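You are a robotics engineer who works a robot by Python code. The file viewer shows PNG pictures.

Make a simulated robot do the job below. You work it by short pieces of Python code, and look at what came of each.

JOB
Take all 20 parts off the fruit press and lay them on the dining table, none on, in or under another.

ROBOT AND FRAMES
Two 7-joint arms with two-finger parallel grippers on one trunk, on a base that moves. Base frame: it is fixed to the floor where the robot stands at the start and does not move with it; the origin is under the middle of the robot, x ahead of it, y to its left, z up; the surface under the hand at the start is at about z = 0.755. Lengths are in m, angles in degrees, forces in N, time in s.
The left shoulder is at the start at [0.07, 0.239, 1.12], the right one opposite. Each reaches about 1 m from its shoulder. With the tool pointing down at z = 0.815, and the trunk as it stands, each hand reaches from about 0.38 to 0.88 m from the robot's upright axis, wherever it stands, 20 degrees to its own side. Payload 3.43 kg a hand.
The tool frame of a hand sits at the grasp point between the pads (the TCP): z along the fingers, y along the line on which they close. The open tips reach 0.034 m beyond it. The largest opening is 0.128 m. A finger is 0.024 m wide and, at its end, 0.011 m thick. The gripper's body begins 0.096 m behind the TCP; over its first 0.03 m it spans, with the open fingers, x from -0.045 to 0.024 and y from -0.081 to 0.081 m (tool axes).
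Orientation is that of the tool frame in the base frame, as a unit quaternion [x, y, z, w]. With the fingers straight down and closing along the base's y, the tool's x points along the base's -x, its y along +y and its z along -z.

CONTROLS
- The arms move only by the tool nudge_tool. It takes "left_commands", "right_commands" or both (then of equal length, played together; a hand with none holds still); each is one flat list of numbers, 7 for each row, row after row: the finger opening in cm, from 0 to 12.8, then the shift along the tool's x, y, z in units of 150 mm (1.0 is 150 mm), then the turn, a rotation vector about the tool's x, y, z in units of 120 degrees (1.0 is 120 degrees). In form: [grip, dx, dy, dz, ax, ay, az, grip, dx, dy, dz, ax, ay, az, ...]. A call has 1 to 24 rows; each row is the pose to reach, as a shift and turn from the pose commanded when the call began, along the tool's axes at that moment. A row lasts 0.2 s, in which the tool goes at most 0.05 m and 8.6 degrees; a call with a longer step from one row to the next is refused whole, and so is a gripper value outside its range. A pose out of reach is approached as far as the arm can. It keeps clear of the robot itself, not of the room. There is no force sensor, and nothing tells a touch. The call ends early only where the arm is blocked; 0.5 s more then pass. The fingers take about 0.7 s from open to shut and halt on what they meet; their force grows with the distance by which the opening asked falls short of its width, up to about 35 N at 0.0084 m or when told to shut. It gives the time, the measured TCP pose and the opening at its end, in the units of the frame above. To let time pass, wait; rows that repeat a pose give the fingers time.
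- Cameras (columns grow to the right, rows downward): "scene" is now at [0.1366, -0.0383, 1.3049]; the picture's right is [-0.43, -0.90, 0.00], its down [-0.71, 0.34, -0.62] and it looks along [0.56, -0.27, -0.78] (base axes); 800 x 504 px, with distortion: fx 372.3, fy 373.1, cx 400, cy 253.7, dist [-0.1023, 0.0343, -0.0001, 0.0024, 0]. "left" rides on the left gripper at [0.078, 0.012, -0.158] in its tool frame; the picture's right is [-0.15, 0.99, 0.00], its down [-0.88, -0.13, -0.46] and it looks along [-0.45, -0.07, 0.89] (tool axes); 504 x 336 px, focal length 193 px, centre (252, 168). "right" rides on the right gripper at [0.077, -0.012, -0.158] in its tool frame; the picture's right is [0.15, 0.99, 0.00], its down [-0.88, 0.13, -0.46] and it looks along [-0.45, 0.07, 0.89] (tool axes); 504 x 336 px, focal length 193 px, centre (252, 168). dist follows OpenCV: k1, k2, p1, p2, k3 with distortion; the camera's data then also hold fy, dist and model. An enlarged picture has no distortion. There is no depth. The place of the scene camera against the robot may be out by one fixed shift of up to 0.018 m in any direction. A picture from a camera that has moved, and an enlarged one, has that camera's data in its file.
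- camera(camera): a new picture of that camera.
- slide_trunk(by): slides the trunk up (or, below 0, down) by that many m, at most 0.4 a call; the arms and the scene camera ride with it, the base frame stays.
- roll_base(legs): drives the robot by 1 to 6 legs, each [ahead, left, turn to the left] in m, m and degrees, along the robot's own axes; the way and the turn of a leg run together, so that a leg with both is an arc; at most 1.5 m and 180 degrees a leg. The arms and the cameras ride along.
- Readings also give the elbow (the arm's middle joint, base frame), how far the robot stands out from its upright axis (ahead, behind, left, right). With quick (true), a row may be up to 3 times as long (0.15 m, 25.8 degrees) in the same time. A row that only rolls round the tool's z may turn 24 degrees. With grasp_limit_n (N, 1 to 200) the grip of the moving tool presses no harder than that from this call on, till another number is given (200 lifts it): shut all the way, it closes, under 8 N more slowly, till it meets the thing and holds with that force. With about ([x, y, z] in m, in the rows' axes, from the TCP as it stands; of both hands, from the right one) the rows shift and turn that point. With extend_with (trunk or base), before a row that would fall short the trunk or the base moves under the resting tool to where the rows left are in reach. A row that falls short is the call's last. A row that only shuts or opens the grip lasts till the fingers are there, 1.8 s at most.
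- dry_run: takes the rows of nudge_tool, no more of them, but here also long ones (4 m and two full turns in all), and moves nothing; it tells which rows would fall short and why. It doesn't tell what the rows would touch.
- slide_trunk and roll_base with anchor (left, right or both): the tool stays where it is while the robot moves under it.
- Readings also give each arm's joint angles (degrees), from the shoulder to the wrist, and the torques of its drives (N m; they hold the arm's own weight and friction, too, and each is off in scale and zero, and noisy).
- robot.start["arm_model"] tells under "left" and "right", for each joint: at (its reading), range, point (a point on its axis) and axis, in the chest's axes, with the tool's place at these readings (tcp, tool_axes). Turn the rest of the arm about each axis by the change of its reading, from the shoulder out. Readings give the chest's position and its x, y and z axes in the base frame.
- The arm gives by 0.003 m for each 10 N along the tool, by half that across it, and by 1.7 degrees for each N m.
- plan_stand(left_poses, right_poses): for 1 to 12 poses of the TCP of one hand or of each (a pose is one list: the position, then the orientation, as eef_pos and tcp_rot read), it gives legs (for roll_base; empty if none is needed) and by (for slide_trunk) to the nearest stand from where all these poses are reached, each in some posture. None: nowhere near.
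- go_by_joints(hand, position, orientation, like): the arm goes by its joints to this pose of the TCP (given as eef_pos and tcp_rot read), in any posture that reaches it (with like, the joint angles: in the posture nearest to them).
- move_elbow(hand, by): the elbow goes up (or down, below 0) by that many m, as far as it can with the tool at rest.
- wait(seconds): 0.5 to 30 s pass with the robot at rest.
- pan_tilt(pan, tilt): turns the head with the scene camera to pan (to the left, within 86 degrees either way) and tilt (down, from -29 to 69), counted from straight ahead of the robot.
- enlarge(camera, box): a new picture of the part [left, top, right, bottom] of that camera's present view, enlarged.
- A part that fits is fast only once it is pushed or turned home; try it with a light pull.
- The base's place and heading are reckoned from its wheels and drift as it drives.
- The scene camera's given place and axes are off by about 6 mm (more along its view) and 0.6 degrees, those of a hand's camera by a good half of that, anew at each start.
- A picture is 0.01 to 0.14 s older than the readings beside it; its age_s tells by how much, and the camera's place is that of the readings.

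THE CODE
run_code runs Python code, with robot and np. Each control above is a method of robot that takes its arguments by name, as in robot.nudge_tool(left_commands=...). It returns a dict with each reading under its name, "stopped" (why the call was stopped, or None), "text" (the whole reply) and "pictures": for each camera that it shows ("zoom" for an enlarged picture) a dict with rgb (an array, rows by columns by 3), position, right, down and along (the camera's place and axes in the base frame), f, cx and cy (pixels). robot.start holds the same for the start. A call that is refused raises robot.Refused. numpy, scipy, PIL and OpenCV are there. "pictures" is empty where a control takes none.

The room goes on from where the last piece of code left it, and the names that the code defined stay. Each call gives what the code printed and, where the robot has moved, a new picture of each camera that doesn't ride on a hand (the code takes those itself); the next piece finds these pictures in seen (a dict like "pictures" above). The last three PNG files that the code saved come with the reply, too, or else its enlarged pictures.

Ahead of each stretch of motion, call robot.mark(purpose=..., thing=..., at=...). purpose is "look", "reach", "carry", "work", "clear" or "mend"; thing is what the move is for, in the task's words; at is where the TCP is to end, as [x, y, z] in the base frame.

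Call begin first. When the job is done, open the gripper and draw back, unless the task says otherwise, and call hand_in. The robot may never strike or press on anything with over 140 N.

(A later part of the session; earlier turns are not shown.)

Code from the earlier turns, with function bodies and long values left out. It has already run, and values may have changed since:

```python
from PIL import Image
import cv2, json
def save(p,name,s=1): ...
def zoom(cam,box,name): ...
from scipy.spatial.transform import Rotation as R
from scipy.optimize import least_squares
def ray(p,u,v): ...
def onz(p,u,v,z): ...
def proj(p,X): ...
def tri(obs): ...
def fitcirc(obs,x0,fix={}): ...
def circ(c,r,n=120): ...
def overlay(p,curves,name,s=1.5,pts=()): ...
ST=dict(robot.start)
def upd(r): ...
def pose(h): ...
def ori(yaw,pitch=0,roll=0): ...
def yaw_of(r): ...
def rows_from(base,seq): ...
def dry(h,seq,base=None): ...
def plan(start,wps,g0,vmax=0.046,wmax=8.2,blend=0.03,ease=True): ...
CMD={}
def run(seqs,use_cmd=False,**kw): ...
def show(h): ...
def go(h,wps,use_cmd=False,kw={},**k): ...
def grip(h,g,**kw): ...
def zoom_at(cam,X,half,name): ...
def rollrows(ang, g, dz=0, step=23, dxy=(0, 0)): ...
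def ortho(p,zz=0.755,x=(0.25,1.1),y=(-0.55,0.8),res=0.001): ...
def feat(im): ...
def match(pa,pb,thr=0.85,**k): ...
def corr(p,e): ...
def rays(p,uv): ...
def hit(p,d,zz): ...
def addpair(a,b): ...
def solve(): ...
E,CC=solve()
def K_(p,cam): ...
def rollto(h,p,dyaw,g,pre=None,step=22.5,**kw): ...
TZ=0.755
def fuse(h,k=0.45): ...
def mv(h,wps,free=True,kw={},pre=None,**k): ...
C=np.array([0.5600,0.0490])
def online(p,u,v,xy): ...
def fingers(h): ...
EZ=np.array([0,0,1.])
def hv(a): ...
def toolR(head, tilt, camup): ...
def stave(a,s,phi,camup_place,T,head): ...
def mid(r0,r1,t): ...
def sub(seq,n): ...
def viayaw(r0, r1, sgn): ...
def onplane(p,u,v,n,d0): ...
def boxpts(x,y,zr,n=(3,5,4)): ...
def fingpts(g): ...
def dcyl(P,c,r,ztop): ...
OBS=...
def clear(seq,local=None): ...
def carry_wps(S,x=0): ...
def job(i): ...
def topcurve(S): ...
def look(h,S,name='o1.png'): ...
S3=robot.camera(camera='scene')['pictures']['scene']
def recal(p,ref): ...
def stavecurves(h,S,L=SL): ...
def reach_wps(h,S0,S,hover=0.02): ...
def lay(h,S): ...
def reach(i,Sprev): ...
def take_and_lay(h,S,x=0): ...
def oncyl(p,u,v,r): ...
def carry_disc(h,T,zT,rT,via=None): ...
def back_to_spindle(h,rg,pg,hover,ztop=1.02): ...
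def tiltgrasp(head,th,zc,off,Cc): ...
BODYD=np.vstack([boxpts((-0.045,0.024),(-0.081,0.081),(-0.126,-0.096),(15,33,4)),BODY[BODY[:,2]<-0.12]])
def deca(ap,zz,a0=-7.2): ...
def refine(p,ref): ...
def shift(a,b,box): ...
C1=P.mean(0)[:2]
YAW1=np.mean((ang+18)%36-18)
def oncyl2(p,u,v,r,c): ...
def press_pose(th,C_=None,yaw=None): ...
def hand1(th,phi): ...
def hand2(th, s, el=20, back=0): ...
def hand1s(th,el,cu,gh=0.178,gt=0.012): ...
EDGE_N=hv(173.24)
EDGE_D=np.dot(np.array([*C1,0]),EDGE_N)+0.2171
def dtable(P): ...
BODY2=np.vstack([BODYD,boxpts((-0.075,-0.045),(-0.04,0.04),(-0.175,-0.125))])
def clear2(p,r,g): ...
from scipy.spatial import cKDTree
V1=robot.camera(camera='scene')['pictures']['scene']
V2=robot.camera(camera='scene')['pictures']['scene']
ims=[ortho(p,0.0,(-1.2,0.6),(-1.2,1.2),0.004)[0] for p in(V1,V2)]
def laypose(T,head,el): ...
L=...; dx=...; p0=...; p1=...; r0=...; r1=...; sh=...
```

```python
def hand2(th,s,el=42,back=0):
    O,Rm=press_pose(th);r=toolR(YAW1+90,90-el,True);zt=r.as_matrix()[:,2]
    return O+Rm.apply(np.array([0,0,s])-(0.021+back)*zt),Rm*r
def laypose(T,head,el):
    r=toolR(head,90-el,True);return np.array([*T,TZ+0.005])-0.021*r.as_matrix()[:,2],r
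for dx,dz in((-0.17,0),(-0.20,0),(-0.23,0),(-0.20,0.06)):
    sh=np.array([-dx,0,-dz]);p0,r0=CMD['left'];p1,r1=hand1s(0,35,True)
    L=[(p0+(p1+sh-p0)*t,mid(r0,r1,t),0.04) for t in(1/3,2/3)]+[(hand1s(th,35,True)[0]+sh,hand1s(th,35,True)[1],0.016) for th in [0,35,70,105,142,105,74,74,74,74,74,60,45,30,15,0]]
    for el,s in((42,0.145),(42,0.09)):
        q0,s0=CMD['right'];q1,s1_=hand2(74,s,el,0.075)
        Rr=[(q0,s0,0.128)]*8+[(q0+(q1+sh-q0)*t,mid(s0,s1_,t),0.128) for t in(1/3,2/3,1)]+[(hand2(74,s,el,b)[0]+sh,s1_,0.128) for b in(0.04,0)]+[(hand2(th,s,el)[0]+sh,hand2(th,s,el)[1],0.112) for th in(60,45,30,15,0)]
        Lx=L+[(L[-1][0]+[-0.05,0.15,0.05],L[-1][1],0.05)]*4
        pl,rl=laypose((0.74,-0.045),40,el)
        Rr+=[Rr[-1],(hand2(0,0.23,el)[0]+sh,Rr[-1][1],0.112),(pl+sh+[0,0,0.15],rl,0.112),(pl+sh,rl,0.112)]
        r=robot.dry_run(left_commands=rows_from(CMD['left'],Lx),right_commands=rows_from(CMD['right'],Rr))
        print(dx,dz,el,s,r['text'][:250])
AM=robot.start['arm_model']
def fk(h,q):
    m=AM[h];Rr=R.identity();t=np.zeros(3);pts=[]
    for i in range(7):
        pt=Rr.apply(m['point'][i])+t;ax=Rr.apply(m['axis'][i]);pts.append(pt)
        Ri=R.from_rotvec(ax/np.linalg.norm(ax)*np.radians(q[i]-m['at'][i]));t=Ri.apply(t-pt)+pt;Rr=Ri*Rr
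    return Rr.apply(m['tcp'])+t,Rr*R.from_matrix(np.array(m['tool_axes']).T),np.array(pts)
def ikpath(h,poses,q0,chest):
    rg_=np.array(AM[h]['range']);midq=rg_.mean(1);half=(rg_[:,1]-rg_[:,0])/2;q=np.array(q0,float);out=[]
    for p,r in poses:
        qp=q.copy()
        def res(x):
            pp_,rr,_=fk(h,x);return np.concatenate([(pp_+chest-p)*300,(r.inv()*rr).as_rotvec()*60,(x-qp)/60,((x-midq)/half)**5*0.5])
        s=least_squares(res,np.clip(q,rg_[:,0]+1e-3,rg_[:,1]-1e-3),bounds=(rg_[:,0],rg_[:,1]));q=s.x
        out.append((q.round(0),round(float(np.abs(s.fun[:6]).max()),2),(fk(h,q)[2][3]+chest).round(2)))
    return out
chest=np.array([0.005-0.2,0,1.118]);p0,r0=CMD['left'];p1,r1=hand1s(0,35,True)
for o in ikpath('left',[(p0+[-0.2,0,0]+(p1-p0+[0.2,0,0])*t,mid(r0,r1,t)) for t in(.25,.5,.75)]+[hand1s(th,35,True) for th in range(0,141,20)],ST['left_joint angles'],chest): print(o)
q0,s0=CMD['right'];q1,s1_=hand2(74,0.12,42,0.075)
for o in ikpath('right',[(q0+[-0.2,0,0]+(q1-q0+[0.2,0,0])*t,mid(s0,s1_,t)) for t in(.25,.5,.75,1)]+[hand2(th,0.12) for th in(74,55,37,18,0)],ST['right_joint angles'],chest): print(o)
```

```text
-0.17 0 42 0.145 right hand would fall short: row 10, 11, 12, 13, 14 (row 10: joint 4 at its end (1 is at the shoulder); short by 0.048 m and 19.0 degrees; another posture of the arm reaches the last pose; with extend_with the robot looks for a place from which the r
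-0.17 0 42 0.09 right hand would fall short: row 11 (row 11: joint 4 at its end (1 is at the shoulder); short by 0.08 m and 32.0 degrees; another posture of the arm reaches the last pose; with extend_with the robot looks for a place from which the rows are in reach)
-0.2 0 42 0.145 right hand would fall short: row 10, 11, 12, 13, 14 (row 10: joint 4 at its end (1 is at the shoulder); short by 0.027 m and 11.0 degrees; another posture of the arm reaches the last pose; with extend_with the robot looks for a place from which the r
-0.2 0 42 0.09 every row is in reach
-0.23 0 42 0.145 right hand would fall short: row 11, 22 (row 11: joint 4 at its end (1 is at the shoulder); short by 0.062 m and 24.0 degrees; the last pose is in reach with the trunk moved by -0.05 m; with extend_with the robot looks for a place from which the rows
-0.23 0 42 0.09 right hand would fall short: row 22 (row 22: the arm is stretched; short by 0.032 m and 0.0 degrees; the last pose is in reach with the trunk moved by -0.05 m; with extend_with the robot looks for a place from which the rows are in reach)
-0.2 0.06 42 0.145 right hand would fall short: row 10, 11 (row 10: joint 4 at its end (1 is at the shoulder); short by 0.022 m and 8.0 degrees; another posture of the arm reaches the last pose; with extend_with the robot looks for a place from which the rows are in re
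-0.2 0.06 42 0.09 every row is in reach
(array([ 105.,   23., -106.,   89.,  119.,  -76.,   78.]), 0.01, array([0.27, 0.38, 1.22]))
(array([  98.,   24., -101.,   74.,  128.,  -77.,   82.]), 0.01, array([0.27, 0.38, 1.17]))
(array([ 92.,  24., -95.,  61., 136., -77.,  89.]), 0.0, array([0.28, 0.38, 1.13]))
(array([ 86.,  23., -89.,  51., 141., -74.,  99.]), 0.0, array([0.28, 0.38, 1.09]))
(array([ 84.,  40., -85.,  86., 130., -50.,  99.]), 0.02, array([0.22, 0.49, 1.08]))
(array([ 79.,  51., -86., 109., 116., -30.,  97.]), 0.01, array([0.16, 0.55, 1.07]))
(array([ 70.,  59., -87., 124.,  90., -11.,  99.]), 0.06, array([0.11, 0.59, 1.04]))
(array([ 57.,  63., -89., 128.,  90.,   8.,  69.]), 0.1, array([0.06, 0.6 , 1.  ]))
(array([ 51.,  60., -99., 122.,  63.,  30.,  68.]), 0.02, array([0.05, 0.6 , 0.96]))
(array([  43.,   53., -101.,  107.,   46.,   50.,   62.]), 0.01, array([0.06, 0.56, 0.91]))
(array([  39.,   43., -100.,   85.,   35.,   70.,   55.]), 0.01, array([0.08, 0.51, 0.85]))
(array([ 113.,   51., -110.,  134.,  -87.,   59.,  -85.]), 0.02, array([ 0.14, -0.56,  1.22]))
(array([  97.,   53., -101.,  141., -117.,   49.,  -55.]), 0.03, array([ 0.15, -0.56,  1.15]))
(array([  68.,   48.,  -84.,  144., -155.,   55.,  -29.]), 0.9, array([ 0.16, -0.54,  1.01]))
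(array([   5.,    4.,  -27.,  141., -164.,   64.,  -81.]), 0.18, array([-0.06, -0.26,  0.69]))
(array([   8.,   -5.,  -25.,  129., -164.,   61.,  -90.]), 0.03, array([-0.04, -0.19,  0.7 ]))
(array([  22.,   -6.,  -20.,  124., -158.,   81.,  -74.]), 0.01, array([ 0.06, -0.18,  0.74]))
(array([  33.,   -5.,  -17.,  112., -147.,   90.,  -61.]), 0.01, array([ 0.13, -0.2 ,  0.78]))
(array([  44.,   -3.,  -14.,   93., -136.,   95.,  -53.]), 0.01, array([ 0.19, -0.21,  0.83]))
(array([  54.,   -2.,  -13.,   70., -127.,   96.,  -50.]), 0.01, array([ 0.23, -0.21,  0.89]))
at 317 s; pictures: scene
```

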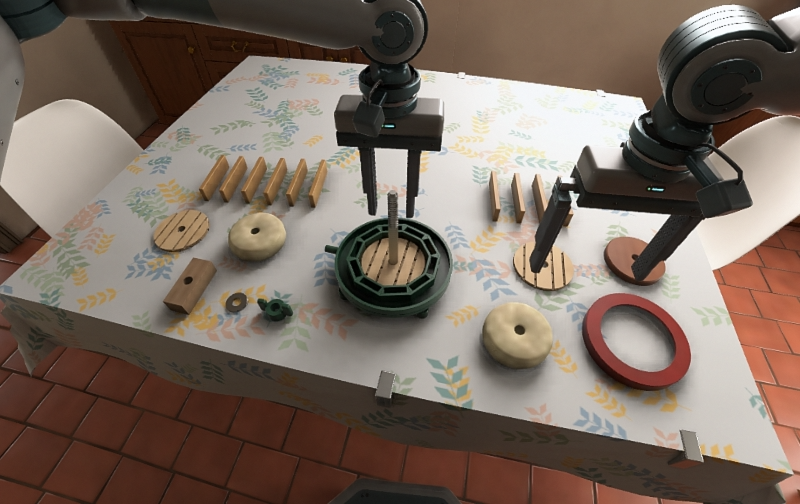

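```python
B_R=hv(YAW1-90)
for dx in(-0.21,):
  sh=np.array([-dx,0,0]);chest=np.array([0.005+dx,0,1.118])
  for thj in(62,70,78):
    for el in(28,35,42):
        s=0.14
        q0,s0=CMD['right'];q1,s1_=hand2(thj,s,el);q1=q1+0.085*B_R
        path=[(q0-sh+(q1-q0+sh)*t,mid(s0,s1_,t)) for t in(.2,.4,.6,.8,1)]+[(q1-0.04*B_R,s1_)]+[hand2(th,s,el) for th in np.linspace(thj,0,6)]
        t=dry('right',[(p+sh,r,0.128) for p,r in path],CMD['right'])['text'][:110]
        o=ikpath('right',path,ST['right_joint angles'],chest)
        print(thj,el,t,'|',o[4][0],o[4][2],o[6][0],o[-1][0])
for el in(20,25,30):
    print(el,[clear2(*hand1s(th,el,True),0.016)[0] for th in(90,110,120,130,135,140)],[x[0][4:6].tolist() for x in ikpath('left',[hand1s(th,el,True) for th in range(0,141,14)],[86,23,-89,51,141,-74,99],chest)])
```

```text
62 28 every row is in reach | [  45.   45.  -61.  127. -150.   30.  -33.] [ 0.1  -0.52  0.9 ] [  42.   30.  -58.  123. -152.   40.  -38.] [ 62.  18. -49.  69. -83.  62. -50.]
62 35 every row is in reach | [  47.   43.  -64.  131. -161.   42.  -22.] [ 0.11 -0.51  0.9 ] [  43.   28.  -59.  126. -162.   51.  -30.] [ 64.  16. -48.  69. -90.  68. -45.]
62 42 every row is in reach | [  43.   38.  -59.  134. -164.   55.  -24.] [ 0.12 -0.48  0.87] [  32.   15.  -45.  128. -164.   66.  -45.] [  60.    7.  -32.   68. -109.   85.  -44.]
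70 28 every row is in reach | [  36.   43.  -56.  130. -157.   30.  -40.] [ 0.07 -0.51  0.86] [  33.   27.  -52.  125. -157.   40.  -50.] [ 59.  15. -42.  69. -89.  67. -50.]
70 35 every row is in reach | [  31.   38.  -52.  134. -164.   42.  -39.] [ 0.06 -0.48  0.83] [  28.   20.  -47.  128. -164.   51.  -52.] [  58.   10.  -33.   69. -102.   78.  -46.]
70 42 every row is in reach | [  21.   26.  -38.  137. -164.   57.  -53.] [ 0.03 -0.41  0.76] [  10.   -8.  -24.  130. -164.   68.  -88.] [  57.   -1.  -15.   68. -124.   95.  -49.]
78 28 every row is in reach | [  27.   41.  -52.  131. -162.   28.  -50.] [ 0.03 -0.5   0.82] [  24.   23.  -47.  126. -159.   37.  -64.] [ 56.  12. -34.  69. -95.  72. -50.]
78 35 every row is in reach | [  18.   32.  -42.  134. -164.   39.  -58.] [ 0.   -0.45  0.77] [  16.   13.  -39.  129. -164.   47.  -72.] [  56.    5.  -22.   69. -111.   85.  -48.]
78 42 right hand would fall short: row 8, 9, 10, 11, 12 (row 8: the arm would meet the robot's body; short by 0.046  | [   8.   17.  -30.  137. -164.   51.  -73.] [-0.05 -0.35  0.71] [   3.   -8.  -24.  130. -164.   57.  -98.] [  56.   -2.  -13.   68. -126.   96.  -50.]
20 [np.float64(48.0), np.float64(42.0), np.float64(36.0), np.float64(26.0), np.float64(20.0), np.float64(13.0)] [[146.0, -80.0], [140.0, -65.0], [135.0, -55.0], [130.0, -46.0], [127.0, -39.0], [126.0, -35.0], [127.0, -37.0], [129.0, -43.0], [130.0, -53.0], [131.0, -64.0], [131.0, -76.0]]
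25 [np.float64(57.0), np.float64(52.0), np.float64(45.0), np.float64(34.0), np.float64(27.0), np.float64(20.0)] [[144.0, -78.0], [137.0, -63.0], [131.0, -51.0], [126.0, -40.0], [122.0, -32.0], [122.0, -26.0], [125.0, -28.0], [128.0, -36.0], [131.0, -48.0], [132.0, -62.0], [133.0, -76.0]]
30 [np.float64(67.0), np.float64(61.0), np.float64(54.0), np.float64(42.0), np.float64(35.0), np.float64(26.0)] [[142.0, -77.0], [135.0, -61.0], [128.0, -47.0], [120.0, -35.0], [114.0, -24.0], [113.0, -16.0], [119.0, -19.0], [125.0, -30.0], [130.0, -45.0], [133.0, -60.0], [134.0, -76.0]]
at 317 s; pictures: scene
```

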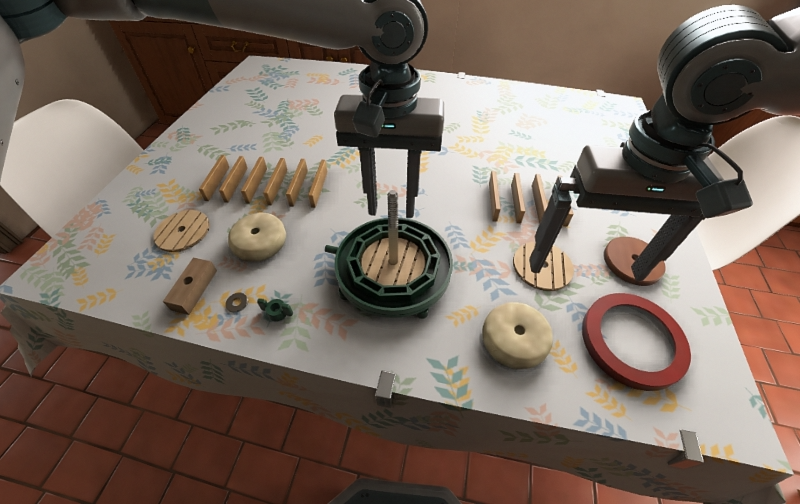

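```python
robot.mark(purpose='reach',thing='fruit press spindle',at=[0.348,0.05,0.947])
r=upd(robot.roll_base(legs=[[-0.21,0,0]]));print(r['text'])
CMD.clear();fuse('left');fuse('right')
S4=robot.camera(camera='scene')['pictures']['scene']
S3c=corr(S3,E['scene'])
def reloc(p,ref):
    m=match(ref,p,thr=0.82);da=rays(ref,[x[0] for x in m]);db=rays(p,[x[1] for x in m])
    X=hit(ref,da,0.755);Y=hit(p,db,0.755)
    def res(v): return ((R.from_rotvec([0,0,v[2]]).apply(X-[0.56,0.05,0])+[0.56+v[0],0.05+v[1],0]-Y)[:,:2]/0.001).ravel()
    s=least_squares(res,np.zeros(3),loss='soft_l1',x_scale=0.001);print('n',len(m),'rms mm',np.sqrt(np.median(s.fun**2)),'shift',s.x[:2],'turn',np.degrees(s.x[2]));return s.x
print(reloc(K_(S4,'scene'),S3c))
for hh in('left','right'): print(hh,reloc(K_(robot.camera(camera=hh)['pictures'][hh],hh),S3c))
u1=K_(zoom_at('scene',[*C1,0.85],62,'u1.png'),'scene')
overlay(u1,[circ([*C1,0.796],0.1045),circ([*C1,0.954],0.005),deca(0.0785,0.802,YAW1)-[*C,0]+[*C1,0]],'o1.png',1.5)
```

```text
time_s: 319.4
left_eef_pos: [0.3552, 0.0493, 0.9462]
left_tcp_rot: [-0.003, 1.0, 0.0, -0.001]
left_width: 0.0451
left_joint angles: [114.1, 21.7, -108.8, 108.7, 107.6, -74.4, 81.4]
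left_joint torques: [23.35, -1.65, 6.99, -2.77, 0.36, -0.04, 0.12]
left_elbow: [0.2461, 0.369, 1.2727]
right_eef_pos: [0.2578, -0.2233, 0.9606]
right_tcp_rot: [0.0, 1.0, -0.001, 0.002]
right_width: 0.1278
right_joint angles: [122.8, 48.0, -113.7, 133.0, -74.5, 76.8, -101.1]
right_joint torques: [19.38, -5.52, 7.24, -4.99, -0.01, 0.26, -0.05]
right_elbow: [0.1322, -0.5401, 1.2699]
trunk travel left (down, up): [-0.595, 0.345]
robot x, y, heading: [-0.2036, 0.0021, 0.1]
stands out: [0.604, 0.298, 0.441, 0.619]
chest position: [-0.1764, -0.0006, 1.1177]
chest axes: [[0.9997, -0.0007, -0.0237], [0.0007, 1.0, 0.0011], [0.0237, -0.0011, 0.9997]]
head pan, tilt: [5.1, 50.0]
n 128 rms mm 0.5186077845815839 shift [-0.0001  0.0011] turn 0.03807040099664486
[-0.0001  0.0011  0.0007]
n 34 rms mm 0.8507133792578255 shift [-0.0019 -0.0009] turn -0.044869228803771276
left [-0.0019 -0.0009 -0.0008]
n 10 rms mm 0.8276470313971875 shift [-0.0013 -0.0005] turn 0.003922467205018201
right [-0.0013 -0.0005  0.0001]
at 319 s; pictures: scene, u1.png, o1.png
```

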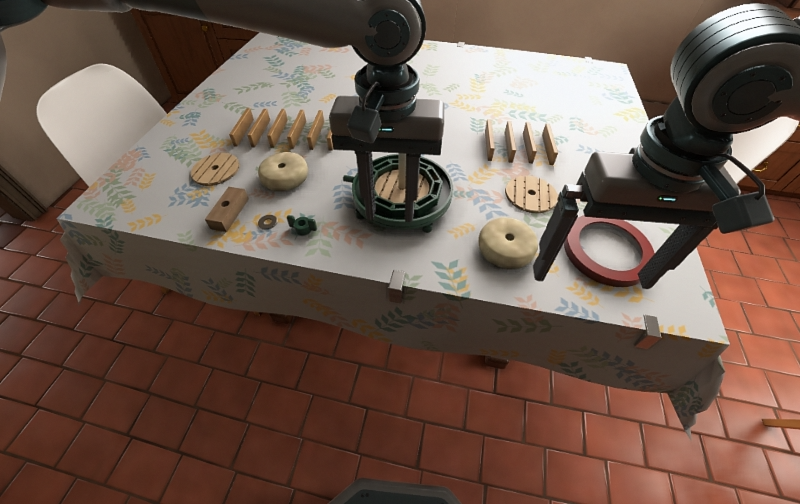

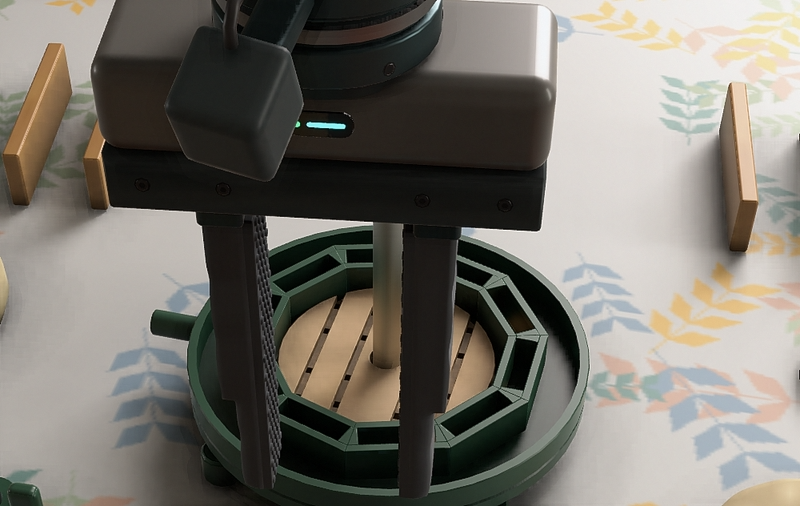

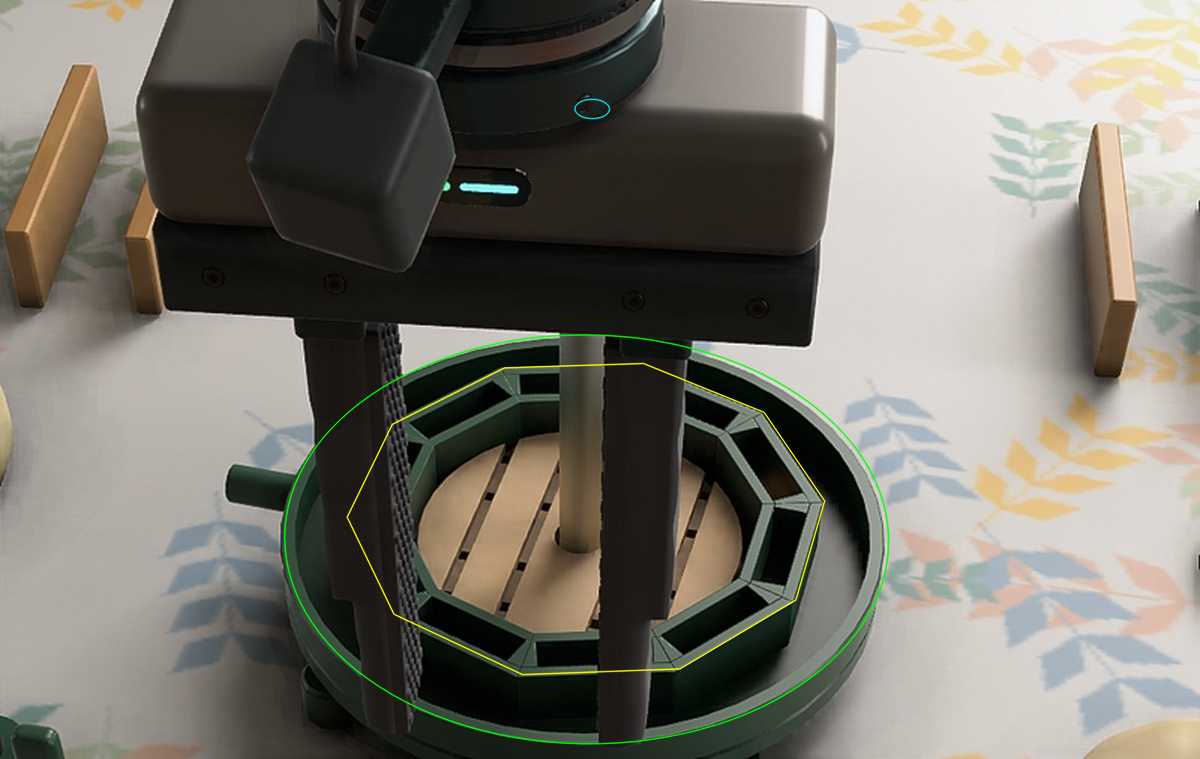

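```python
EL1=27;GH=0.173
C1=C1+[-0.0008,0.0003]
H1=lambda th: hand1s(th,EL1,True,GH)
h='left';pg,rg=H1(0);zt=rg.as_matrix()[:,2];p0,r0=CMD[h]
wps=[dict(p=[0.44,0.14,0.99],r=mid(r0,rg,0.6),b=0.05),dict(p=pg-0.075*zt,r=rg,b=0.02),dict(p=pg-0.012*zt,v=0.02)]
seq=plan(CMD[h],wps,0.045);print(clear(seq))
print(dry(h,sub(seq,8)+[(*H1(th),0.016) for th in range(0,141,10)],CMD[h])['text'])
robot.mark(purpose='reach',thing='fruit press spindle',at=pg.tolist())
mv(h,wps);print(ST['left_elbow'],ST['chest position'])
def spindle(th): 
    O,Rm=press_pose(th);return [O+Rm.apply(circ([0,0,0.195],0.008)),O+Rm.apply(circ([0,0,0.041],0.1045)),O+Rm.apply(circ([0,0,0.0355],0.056))]
b2=K_(zoom_at(h,[*C1,0.92],50,'b2.png'),h);overlay(b2,spindle(0)+fingers(h),'o2.png',1.8)
b1=K_(zoom_at('scene',[*C1,0.87],55,'b1.png'),'scene');overlay(b1,spindle(0)+fingers(h),'o1.png',1.3)
```

```text
[[166 150 134 121 116 119 125 135 145 151 157 160 148 128 108  98]
 [140 139 139 127 115 105  96  87  71  50  32  30  24  12  10  10]]
every row is in reach
left t 323.9 [0.558  0.0678 0.9381] yaw 80.8 zt [-0.146 -0.878 -0.456] w 0.0451 q [80.5, 27.6, -77.8, 57.3, 139.5, -73.3, 100.0] tau [28.4, 0.39, 6.49, 1.03, 1.13, 0.29, 0.09]
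   off [-0.0013 -0.0009 -0.0008] rows 16
[0.2569, 0.4113, 1.0575] [-0.1777, -0.0007, 1.1191]
at 324 s; pictures: scene, o2.png, b1.png, o1.png
```

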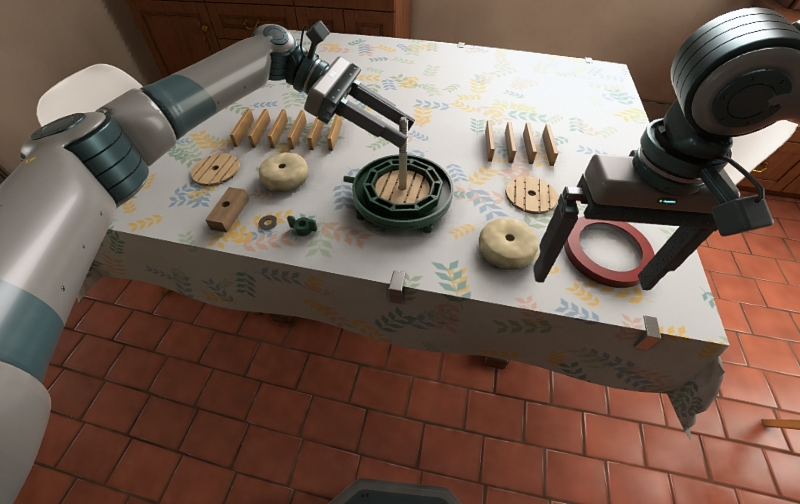

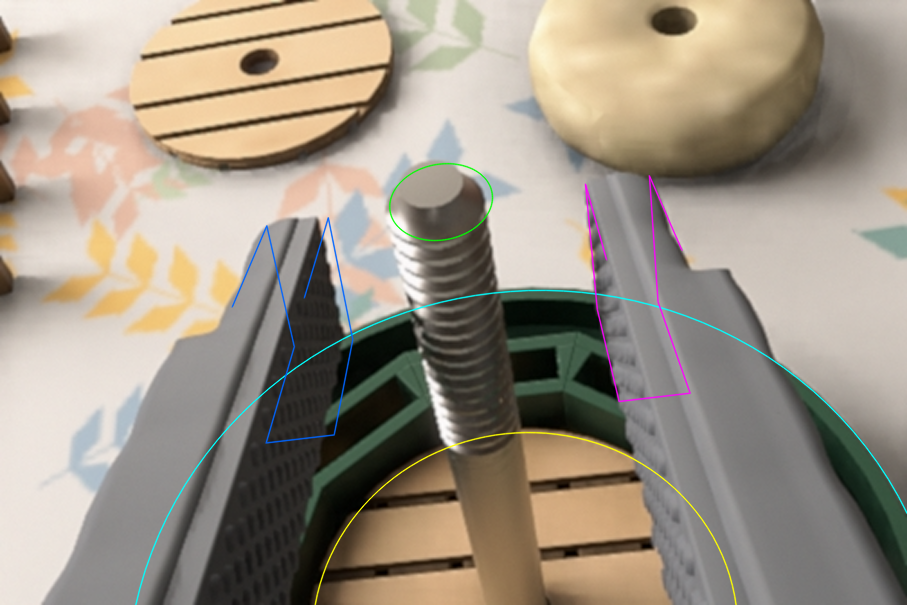

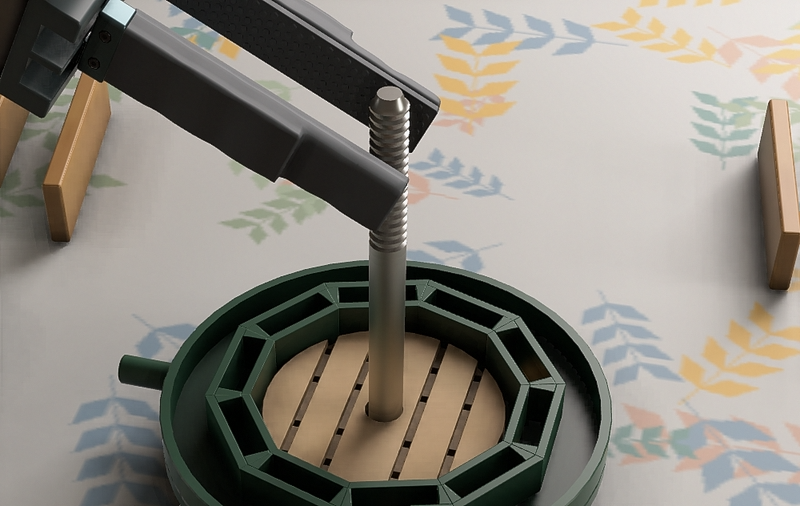

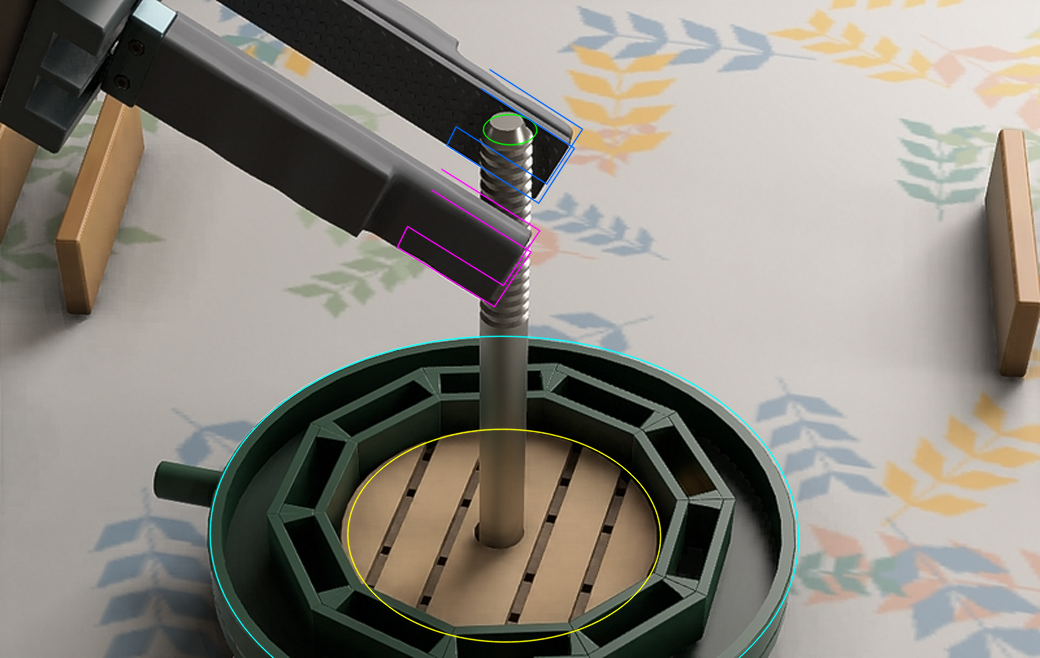

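```python
H1=lambda th: hand1s(th,EL1,True,GH,0.010)
pg,rg=H1(0)
mv(h,[dict(p=pg,r=rg,v=0.008)]);grip(h,0.0)
tau0=np.array(ST['left_joint torques'])
TH=0;BIAS=np.zeros(3)
def thetas(a,b,step):
    T=abs(b-a)/step;N=int(np.ceil(T+1));w=np.ones(N);w[0]=w[-1]=0.5;return a+(b-a)*np.cumsum(w)/w.sum()
def tilt_to(th,step=3.0,dz=0.0):
    global TH,BIAS
    ths=thetas(TH,th,step);b0=BIAS.copy();BIAS=np.array([0,0,dz])
    run({'left':[(H1(t)[0]+b0+(BIAS-b0)*min(1,(i+1)/3),H1(t)[1],0.0) for i,t in enumerate(ths)]},True);TH=th
    show('left');p,r_=pose('left');print('   off',(p-CMD['left'][0]).round(4),'rot off',np.degrees((r_*CMD['left'][1].inv()).as_rotvec()).round(1),'elbow',ST['left_elbow'])
def views_(half=62):
    O,Rm=press_pose(TH);X=O+Rm.apply([0,0,0.08])
    b1=K_(zoom_at('scene',X,half,'b1.png'),'scene');overlay(b1,spindle(TH)+fingers('left'),'o1.png',1.3)
    b2=K_(zoom_at('left',O+Rm.apply([0,0,0.13]),75,'b2.png'),'left');overlay(b2,spindle(TH)+fingers('left'),'o2.png',1.8)
    return b1,b2
robot.mark(purpose='work',thing='fruit press',at=H1(22)[0].tolist())
tilt_to(22,2.5,-0.001)
b1,b2=views_()
```

```text
left t 325.3 [0.5568 0.0567 0.9326] yaw 80.5 zt [-0.146 -0.88  -0.451] w 0.0451 q [79.8, 26.9, -77.6, 57.6, 139.0, -72.3, 99.7] tau [29.18, 0.38, 6.63, 1.13, 1.22, 0.21, 0.07]
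   off [-0.0005  0.0003  0.0001] rows 3
left t 325.9 [0.5575 0.0574 0.933 ] yaw 80.3 zt [-0.148 -0.88  -0.452] w 0.0158 q [79.8, 26.8, -77.5, 57.4, 139.0, -72.5, 99.5] tau [27.99, -1.8, 6.54, 2.86, 1.48, -0.98, -0.11]
left t 328.4 [0.4881 0.0688 0.9492] yaw 81.1 zt [ 0.024 -0.907 -0.421] w 0.0159 q [74.8, 41.6, -73.7, 89.2, 130.2, -51.4, 95.7] tau [22.16, 1.61, 6.55, 4.51, 0.99, -1.3, -0.4]
   off [0.0022 0.0006 0.0004] rot off [-0.   0.8  0.4] elbow [0.1995, 0.5025, 1.035]
at 328 s; pictures: scene, o1.png, b2.png, o2.png
```

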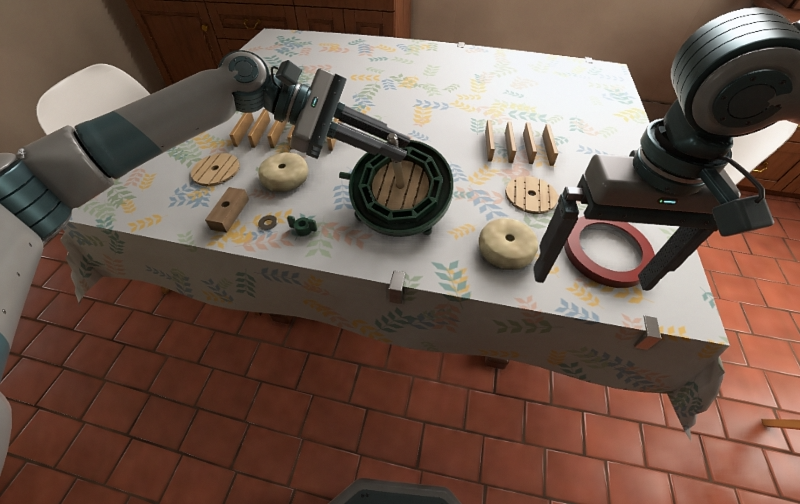

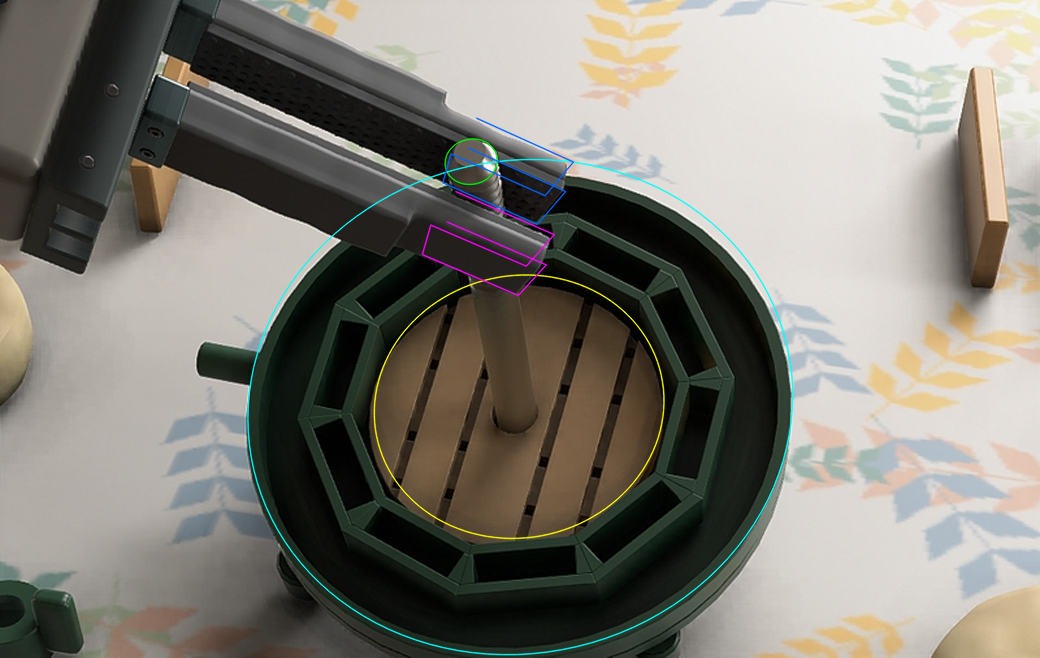

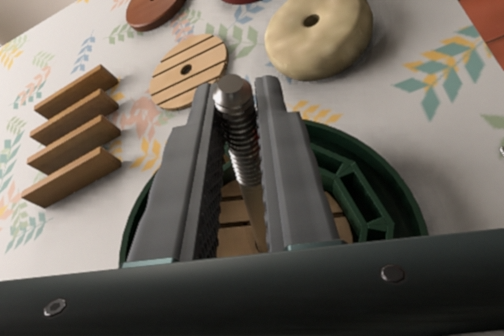

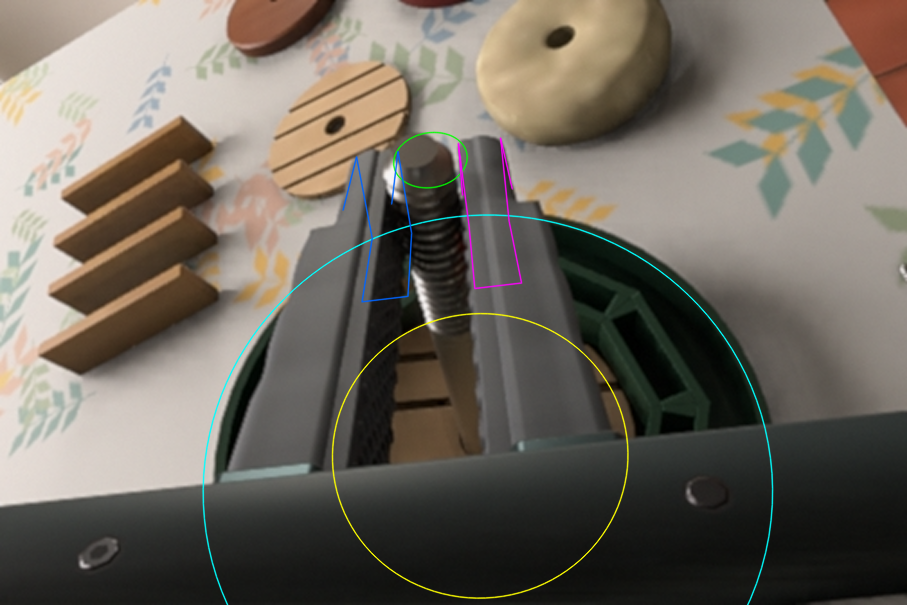

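```python
robot.mark(purpose='work',thing='fruit press',at=H1(65)[0].tolist())
tilt_to(65,3.0,-0.001)
b1,b2=views_()
```

```text
left t 332.1 [0.3473 0.0921 0.9196] yaw 81.4 zt [ 0.258 -0.947 -0.191] w 0.0158 q [51.2, 58.8, -65.5, 122.7, 118.1, -19.9, 61.7] tau [11.96, 7.88, 3.57, -0.2, -0.64, -0.31, -0.38]
   off [-0.0022  0.0014  0.0039] rot off [-0.2  0.7 -0. ] elbow [0.067, 0.5897, 0.9675]
at 332 s; pictures: scene, o1.png, b2.png, o2.png
```

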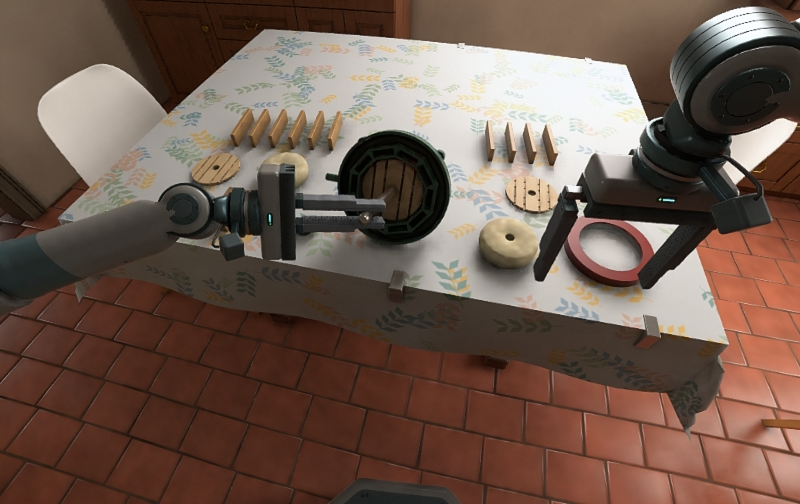

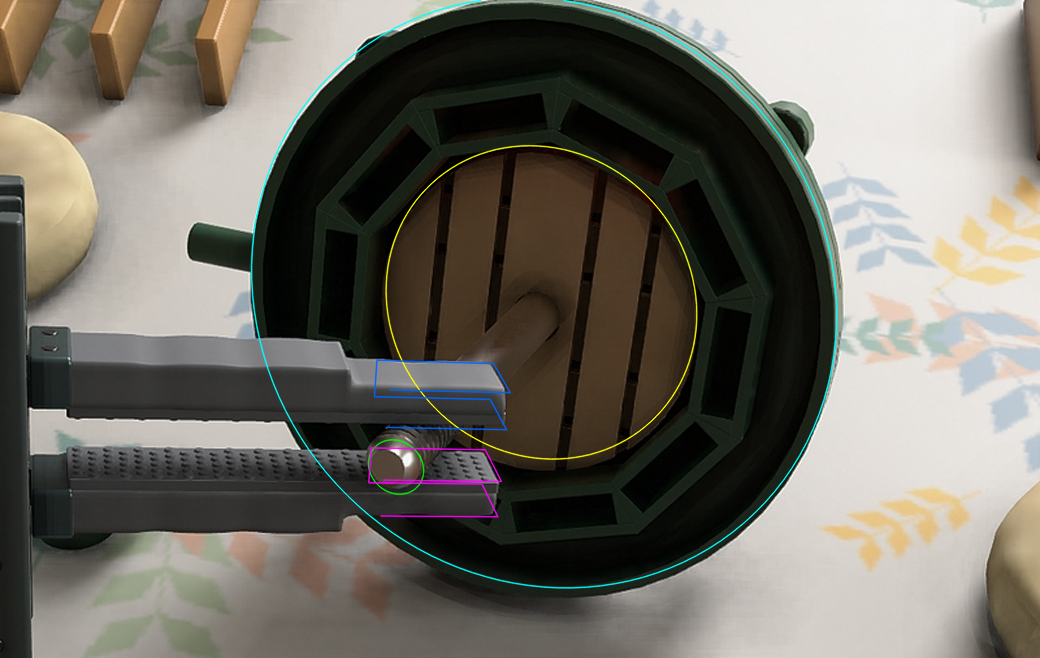

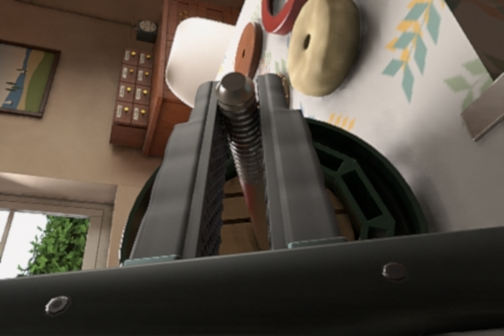

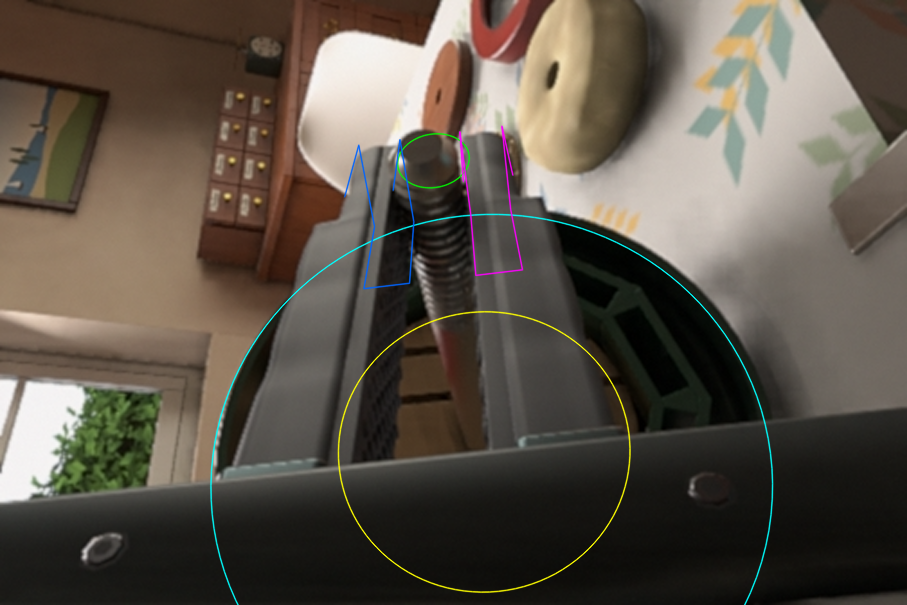

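```python
robot.mark(purpose='work',thing='fruit press',at=H1(110)[0].tolist())
tilt_to(110,3.0,0.0)
b1,b2=views_()
b3=K_(zoom_at('right',press_pose(TH)[0]+press_pose(TH)[1].apply([0,0,0.08]),75,'b3.png'),'right')
```

```text
left t 336.1 [0.2614 0.1055 0.8049] yaw -99.6 zt [ 0.265 -0.952  0.155] w 0.0155 q [-1.5, 38.8, -23.0, 115.0, 132.9, -41.6, -22.2] tau [12.07, 7.61, 6.73, 7.03, 1.67, 1.75, -0.2]
   off [-0.0027  0.0007 -0.0016] rot off [ 0.1 -0.2 -0.6] elbow [-0.1118, 0.4971, 0.7728]
at 336 s; pictures: scene, b2.png, o2.png, b3.png
```

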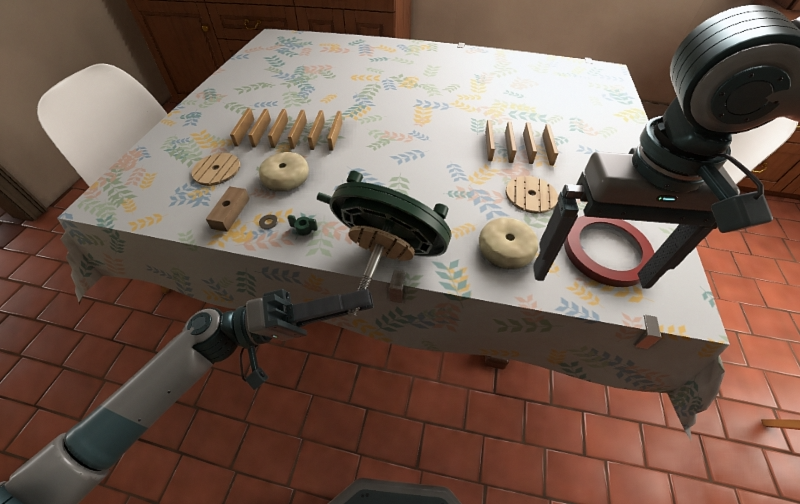

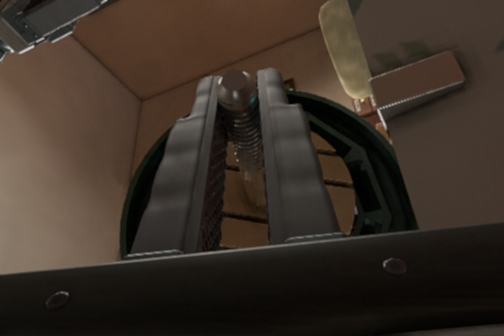

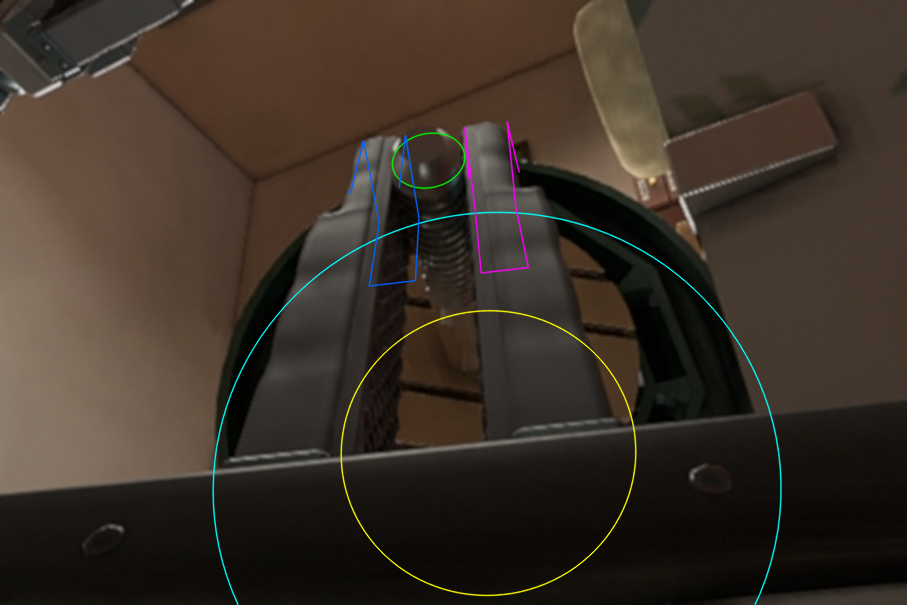

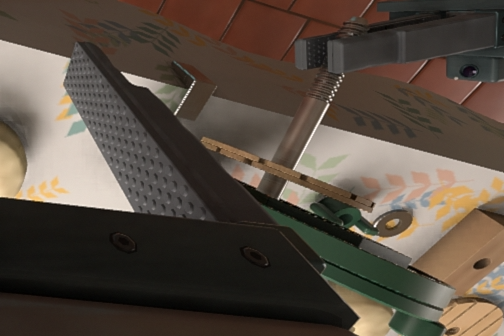

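```python
O,Rm=press_pose(TH)
b1=K_(zoom_at('scene',O+Rm.apply([0,0,0.10]),55,'b1.png'),'scene')
b3=K_(zoom_at('right',O+Rm.apply([0,0,0.10]),65,'b3.png'),'right')
cur=spindle(TH)[:2]+[O+Rm.apply(circ([0,0,s],0.056)) for s in(0.07,0.10,0.13)]
overlay(b1,cur,'o1.png',1.3);overlay(b3,cur,'o2.png',2)
```

```text
at 336 s; pictures: b3.png, o1.png, o2.png
```

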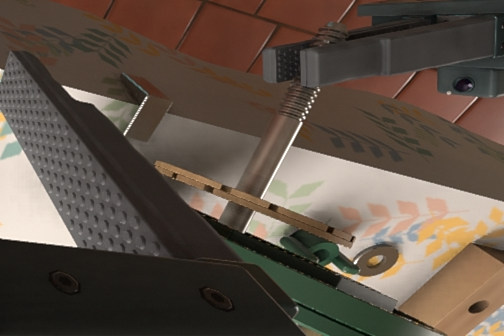

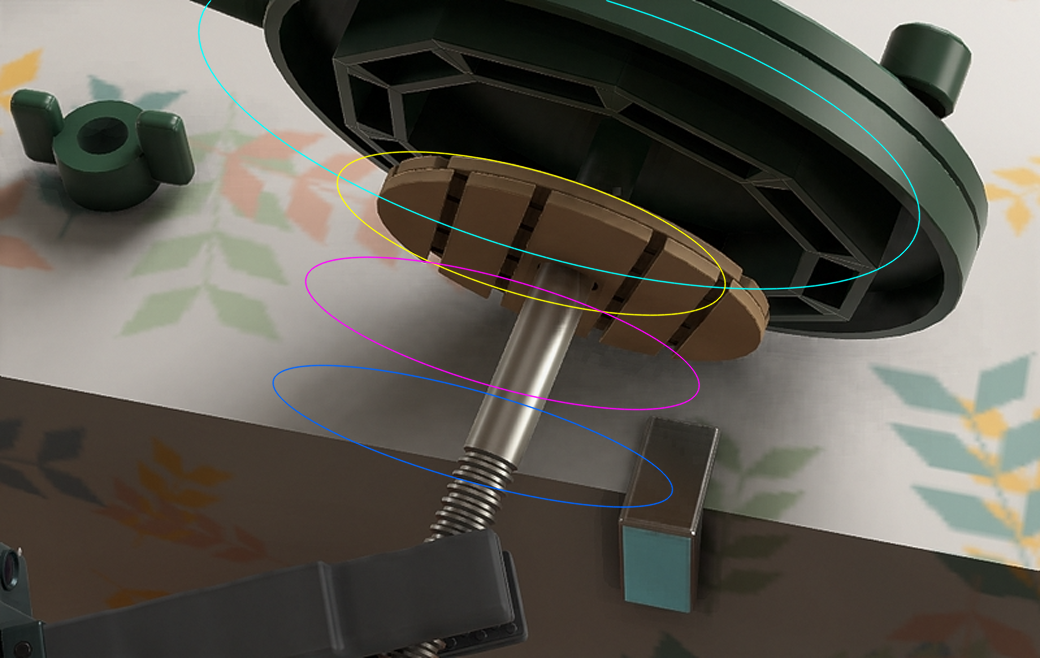

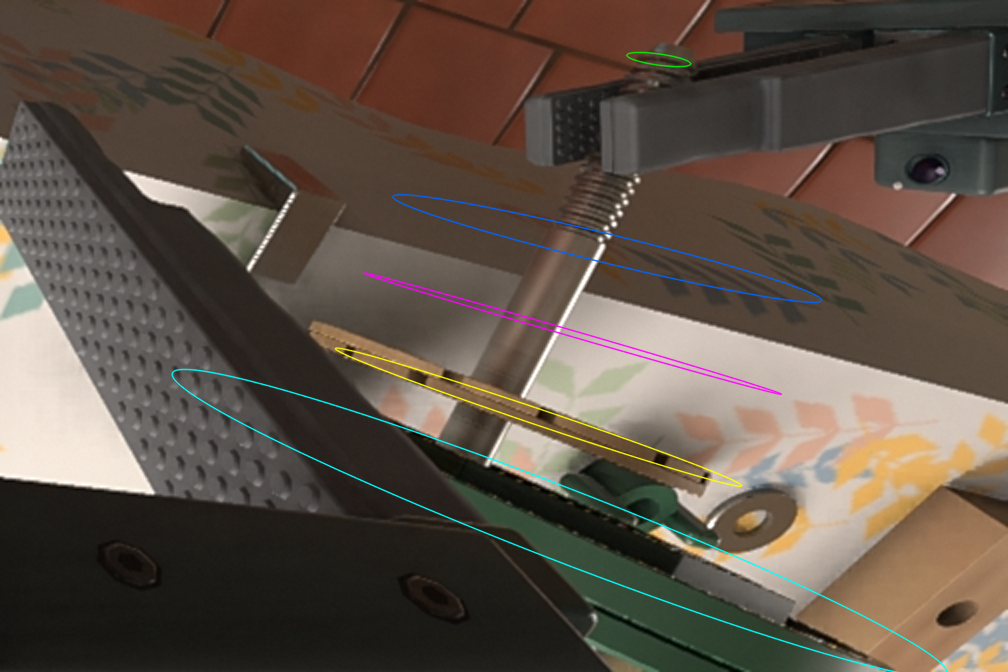

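```python
# press frame: base axes at upright; origin under the axis on the table
def pv(ang,r,z): return r*hv(YAW1+ang)+z*EZ
VO=0.0785/np.cos(np.radians(18));VI=0.060/np.cos(np.radians(18))
def model_curves(O,Rm):
    return [O+Rm.apply(circ([0,0,0.195],0.008)),O+Rm.apply(circ([0,0,0.041],0.1045)),O+Rm.apply(np.array([pv(36*k,VO,0.047) for k in range(11)])),O+Rm.apply(np.array([pv(36*k,VI,0.047) for k in range(11)])),O+Rm.apply(np.array([[0,0,0.03],[0,0,0.199]]))]
b4=K_(zoom_at('scene',O+Rm.apply([0,0,0.09]),85,'b4.png'),'scene')
g=dict(b4);g['rgb']=(255*(b4['rgb']/255.)**0.55).astype(np.uint8)
overlay(g,model_curves(O,Rm),'o1.png',1.7)
```

```text
at 336 s; pictures: b4.png, o1.png
```

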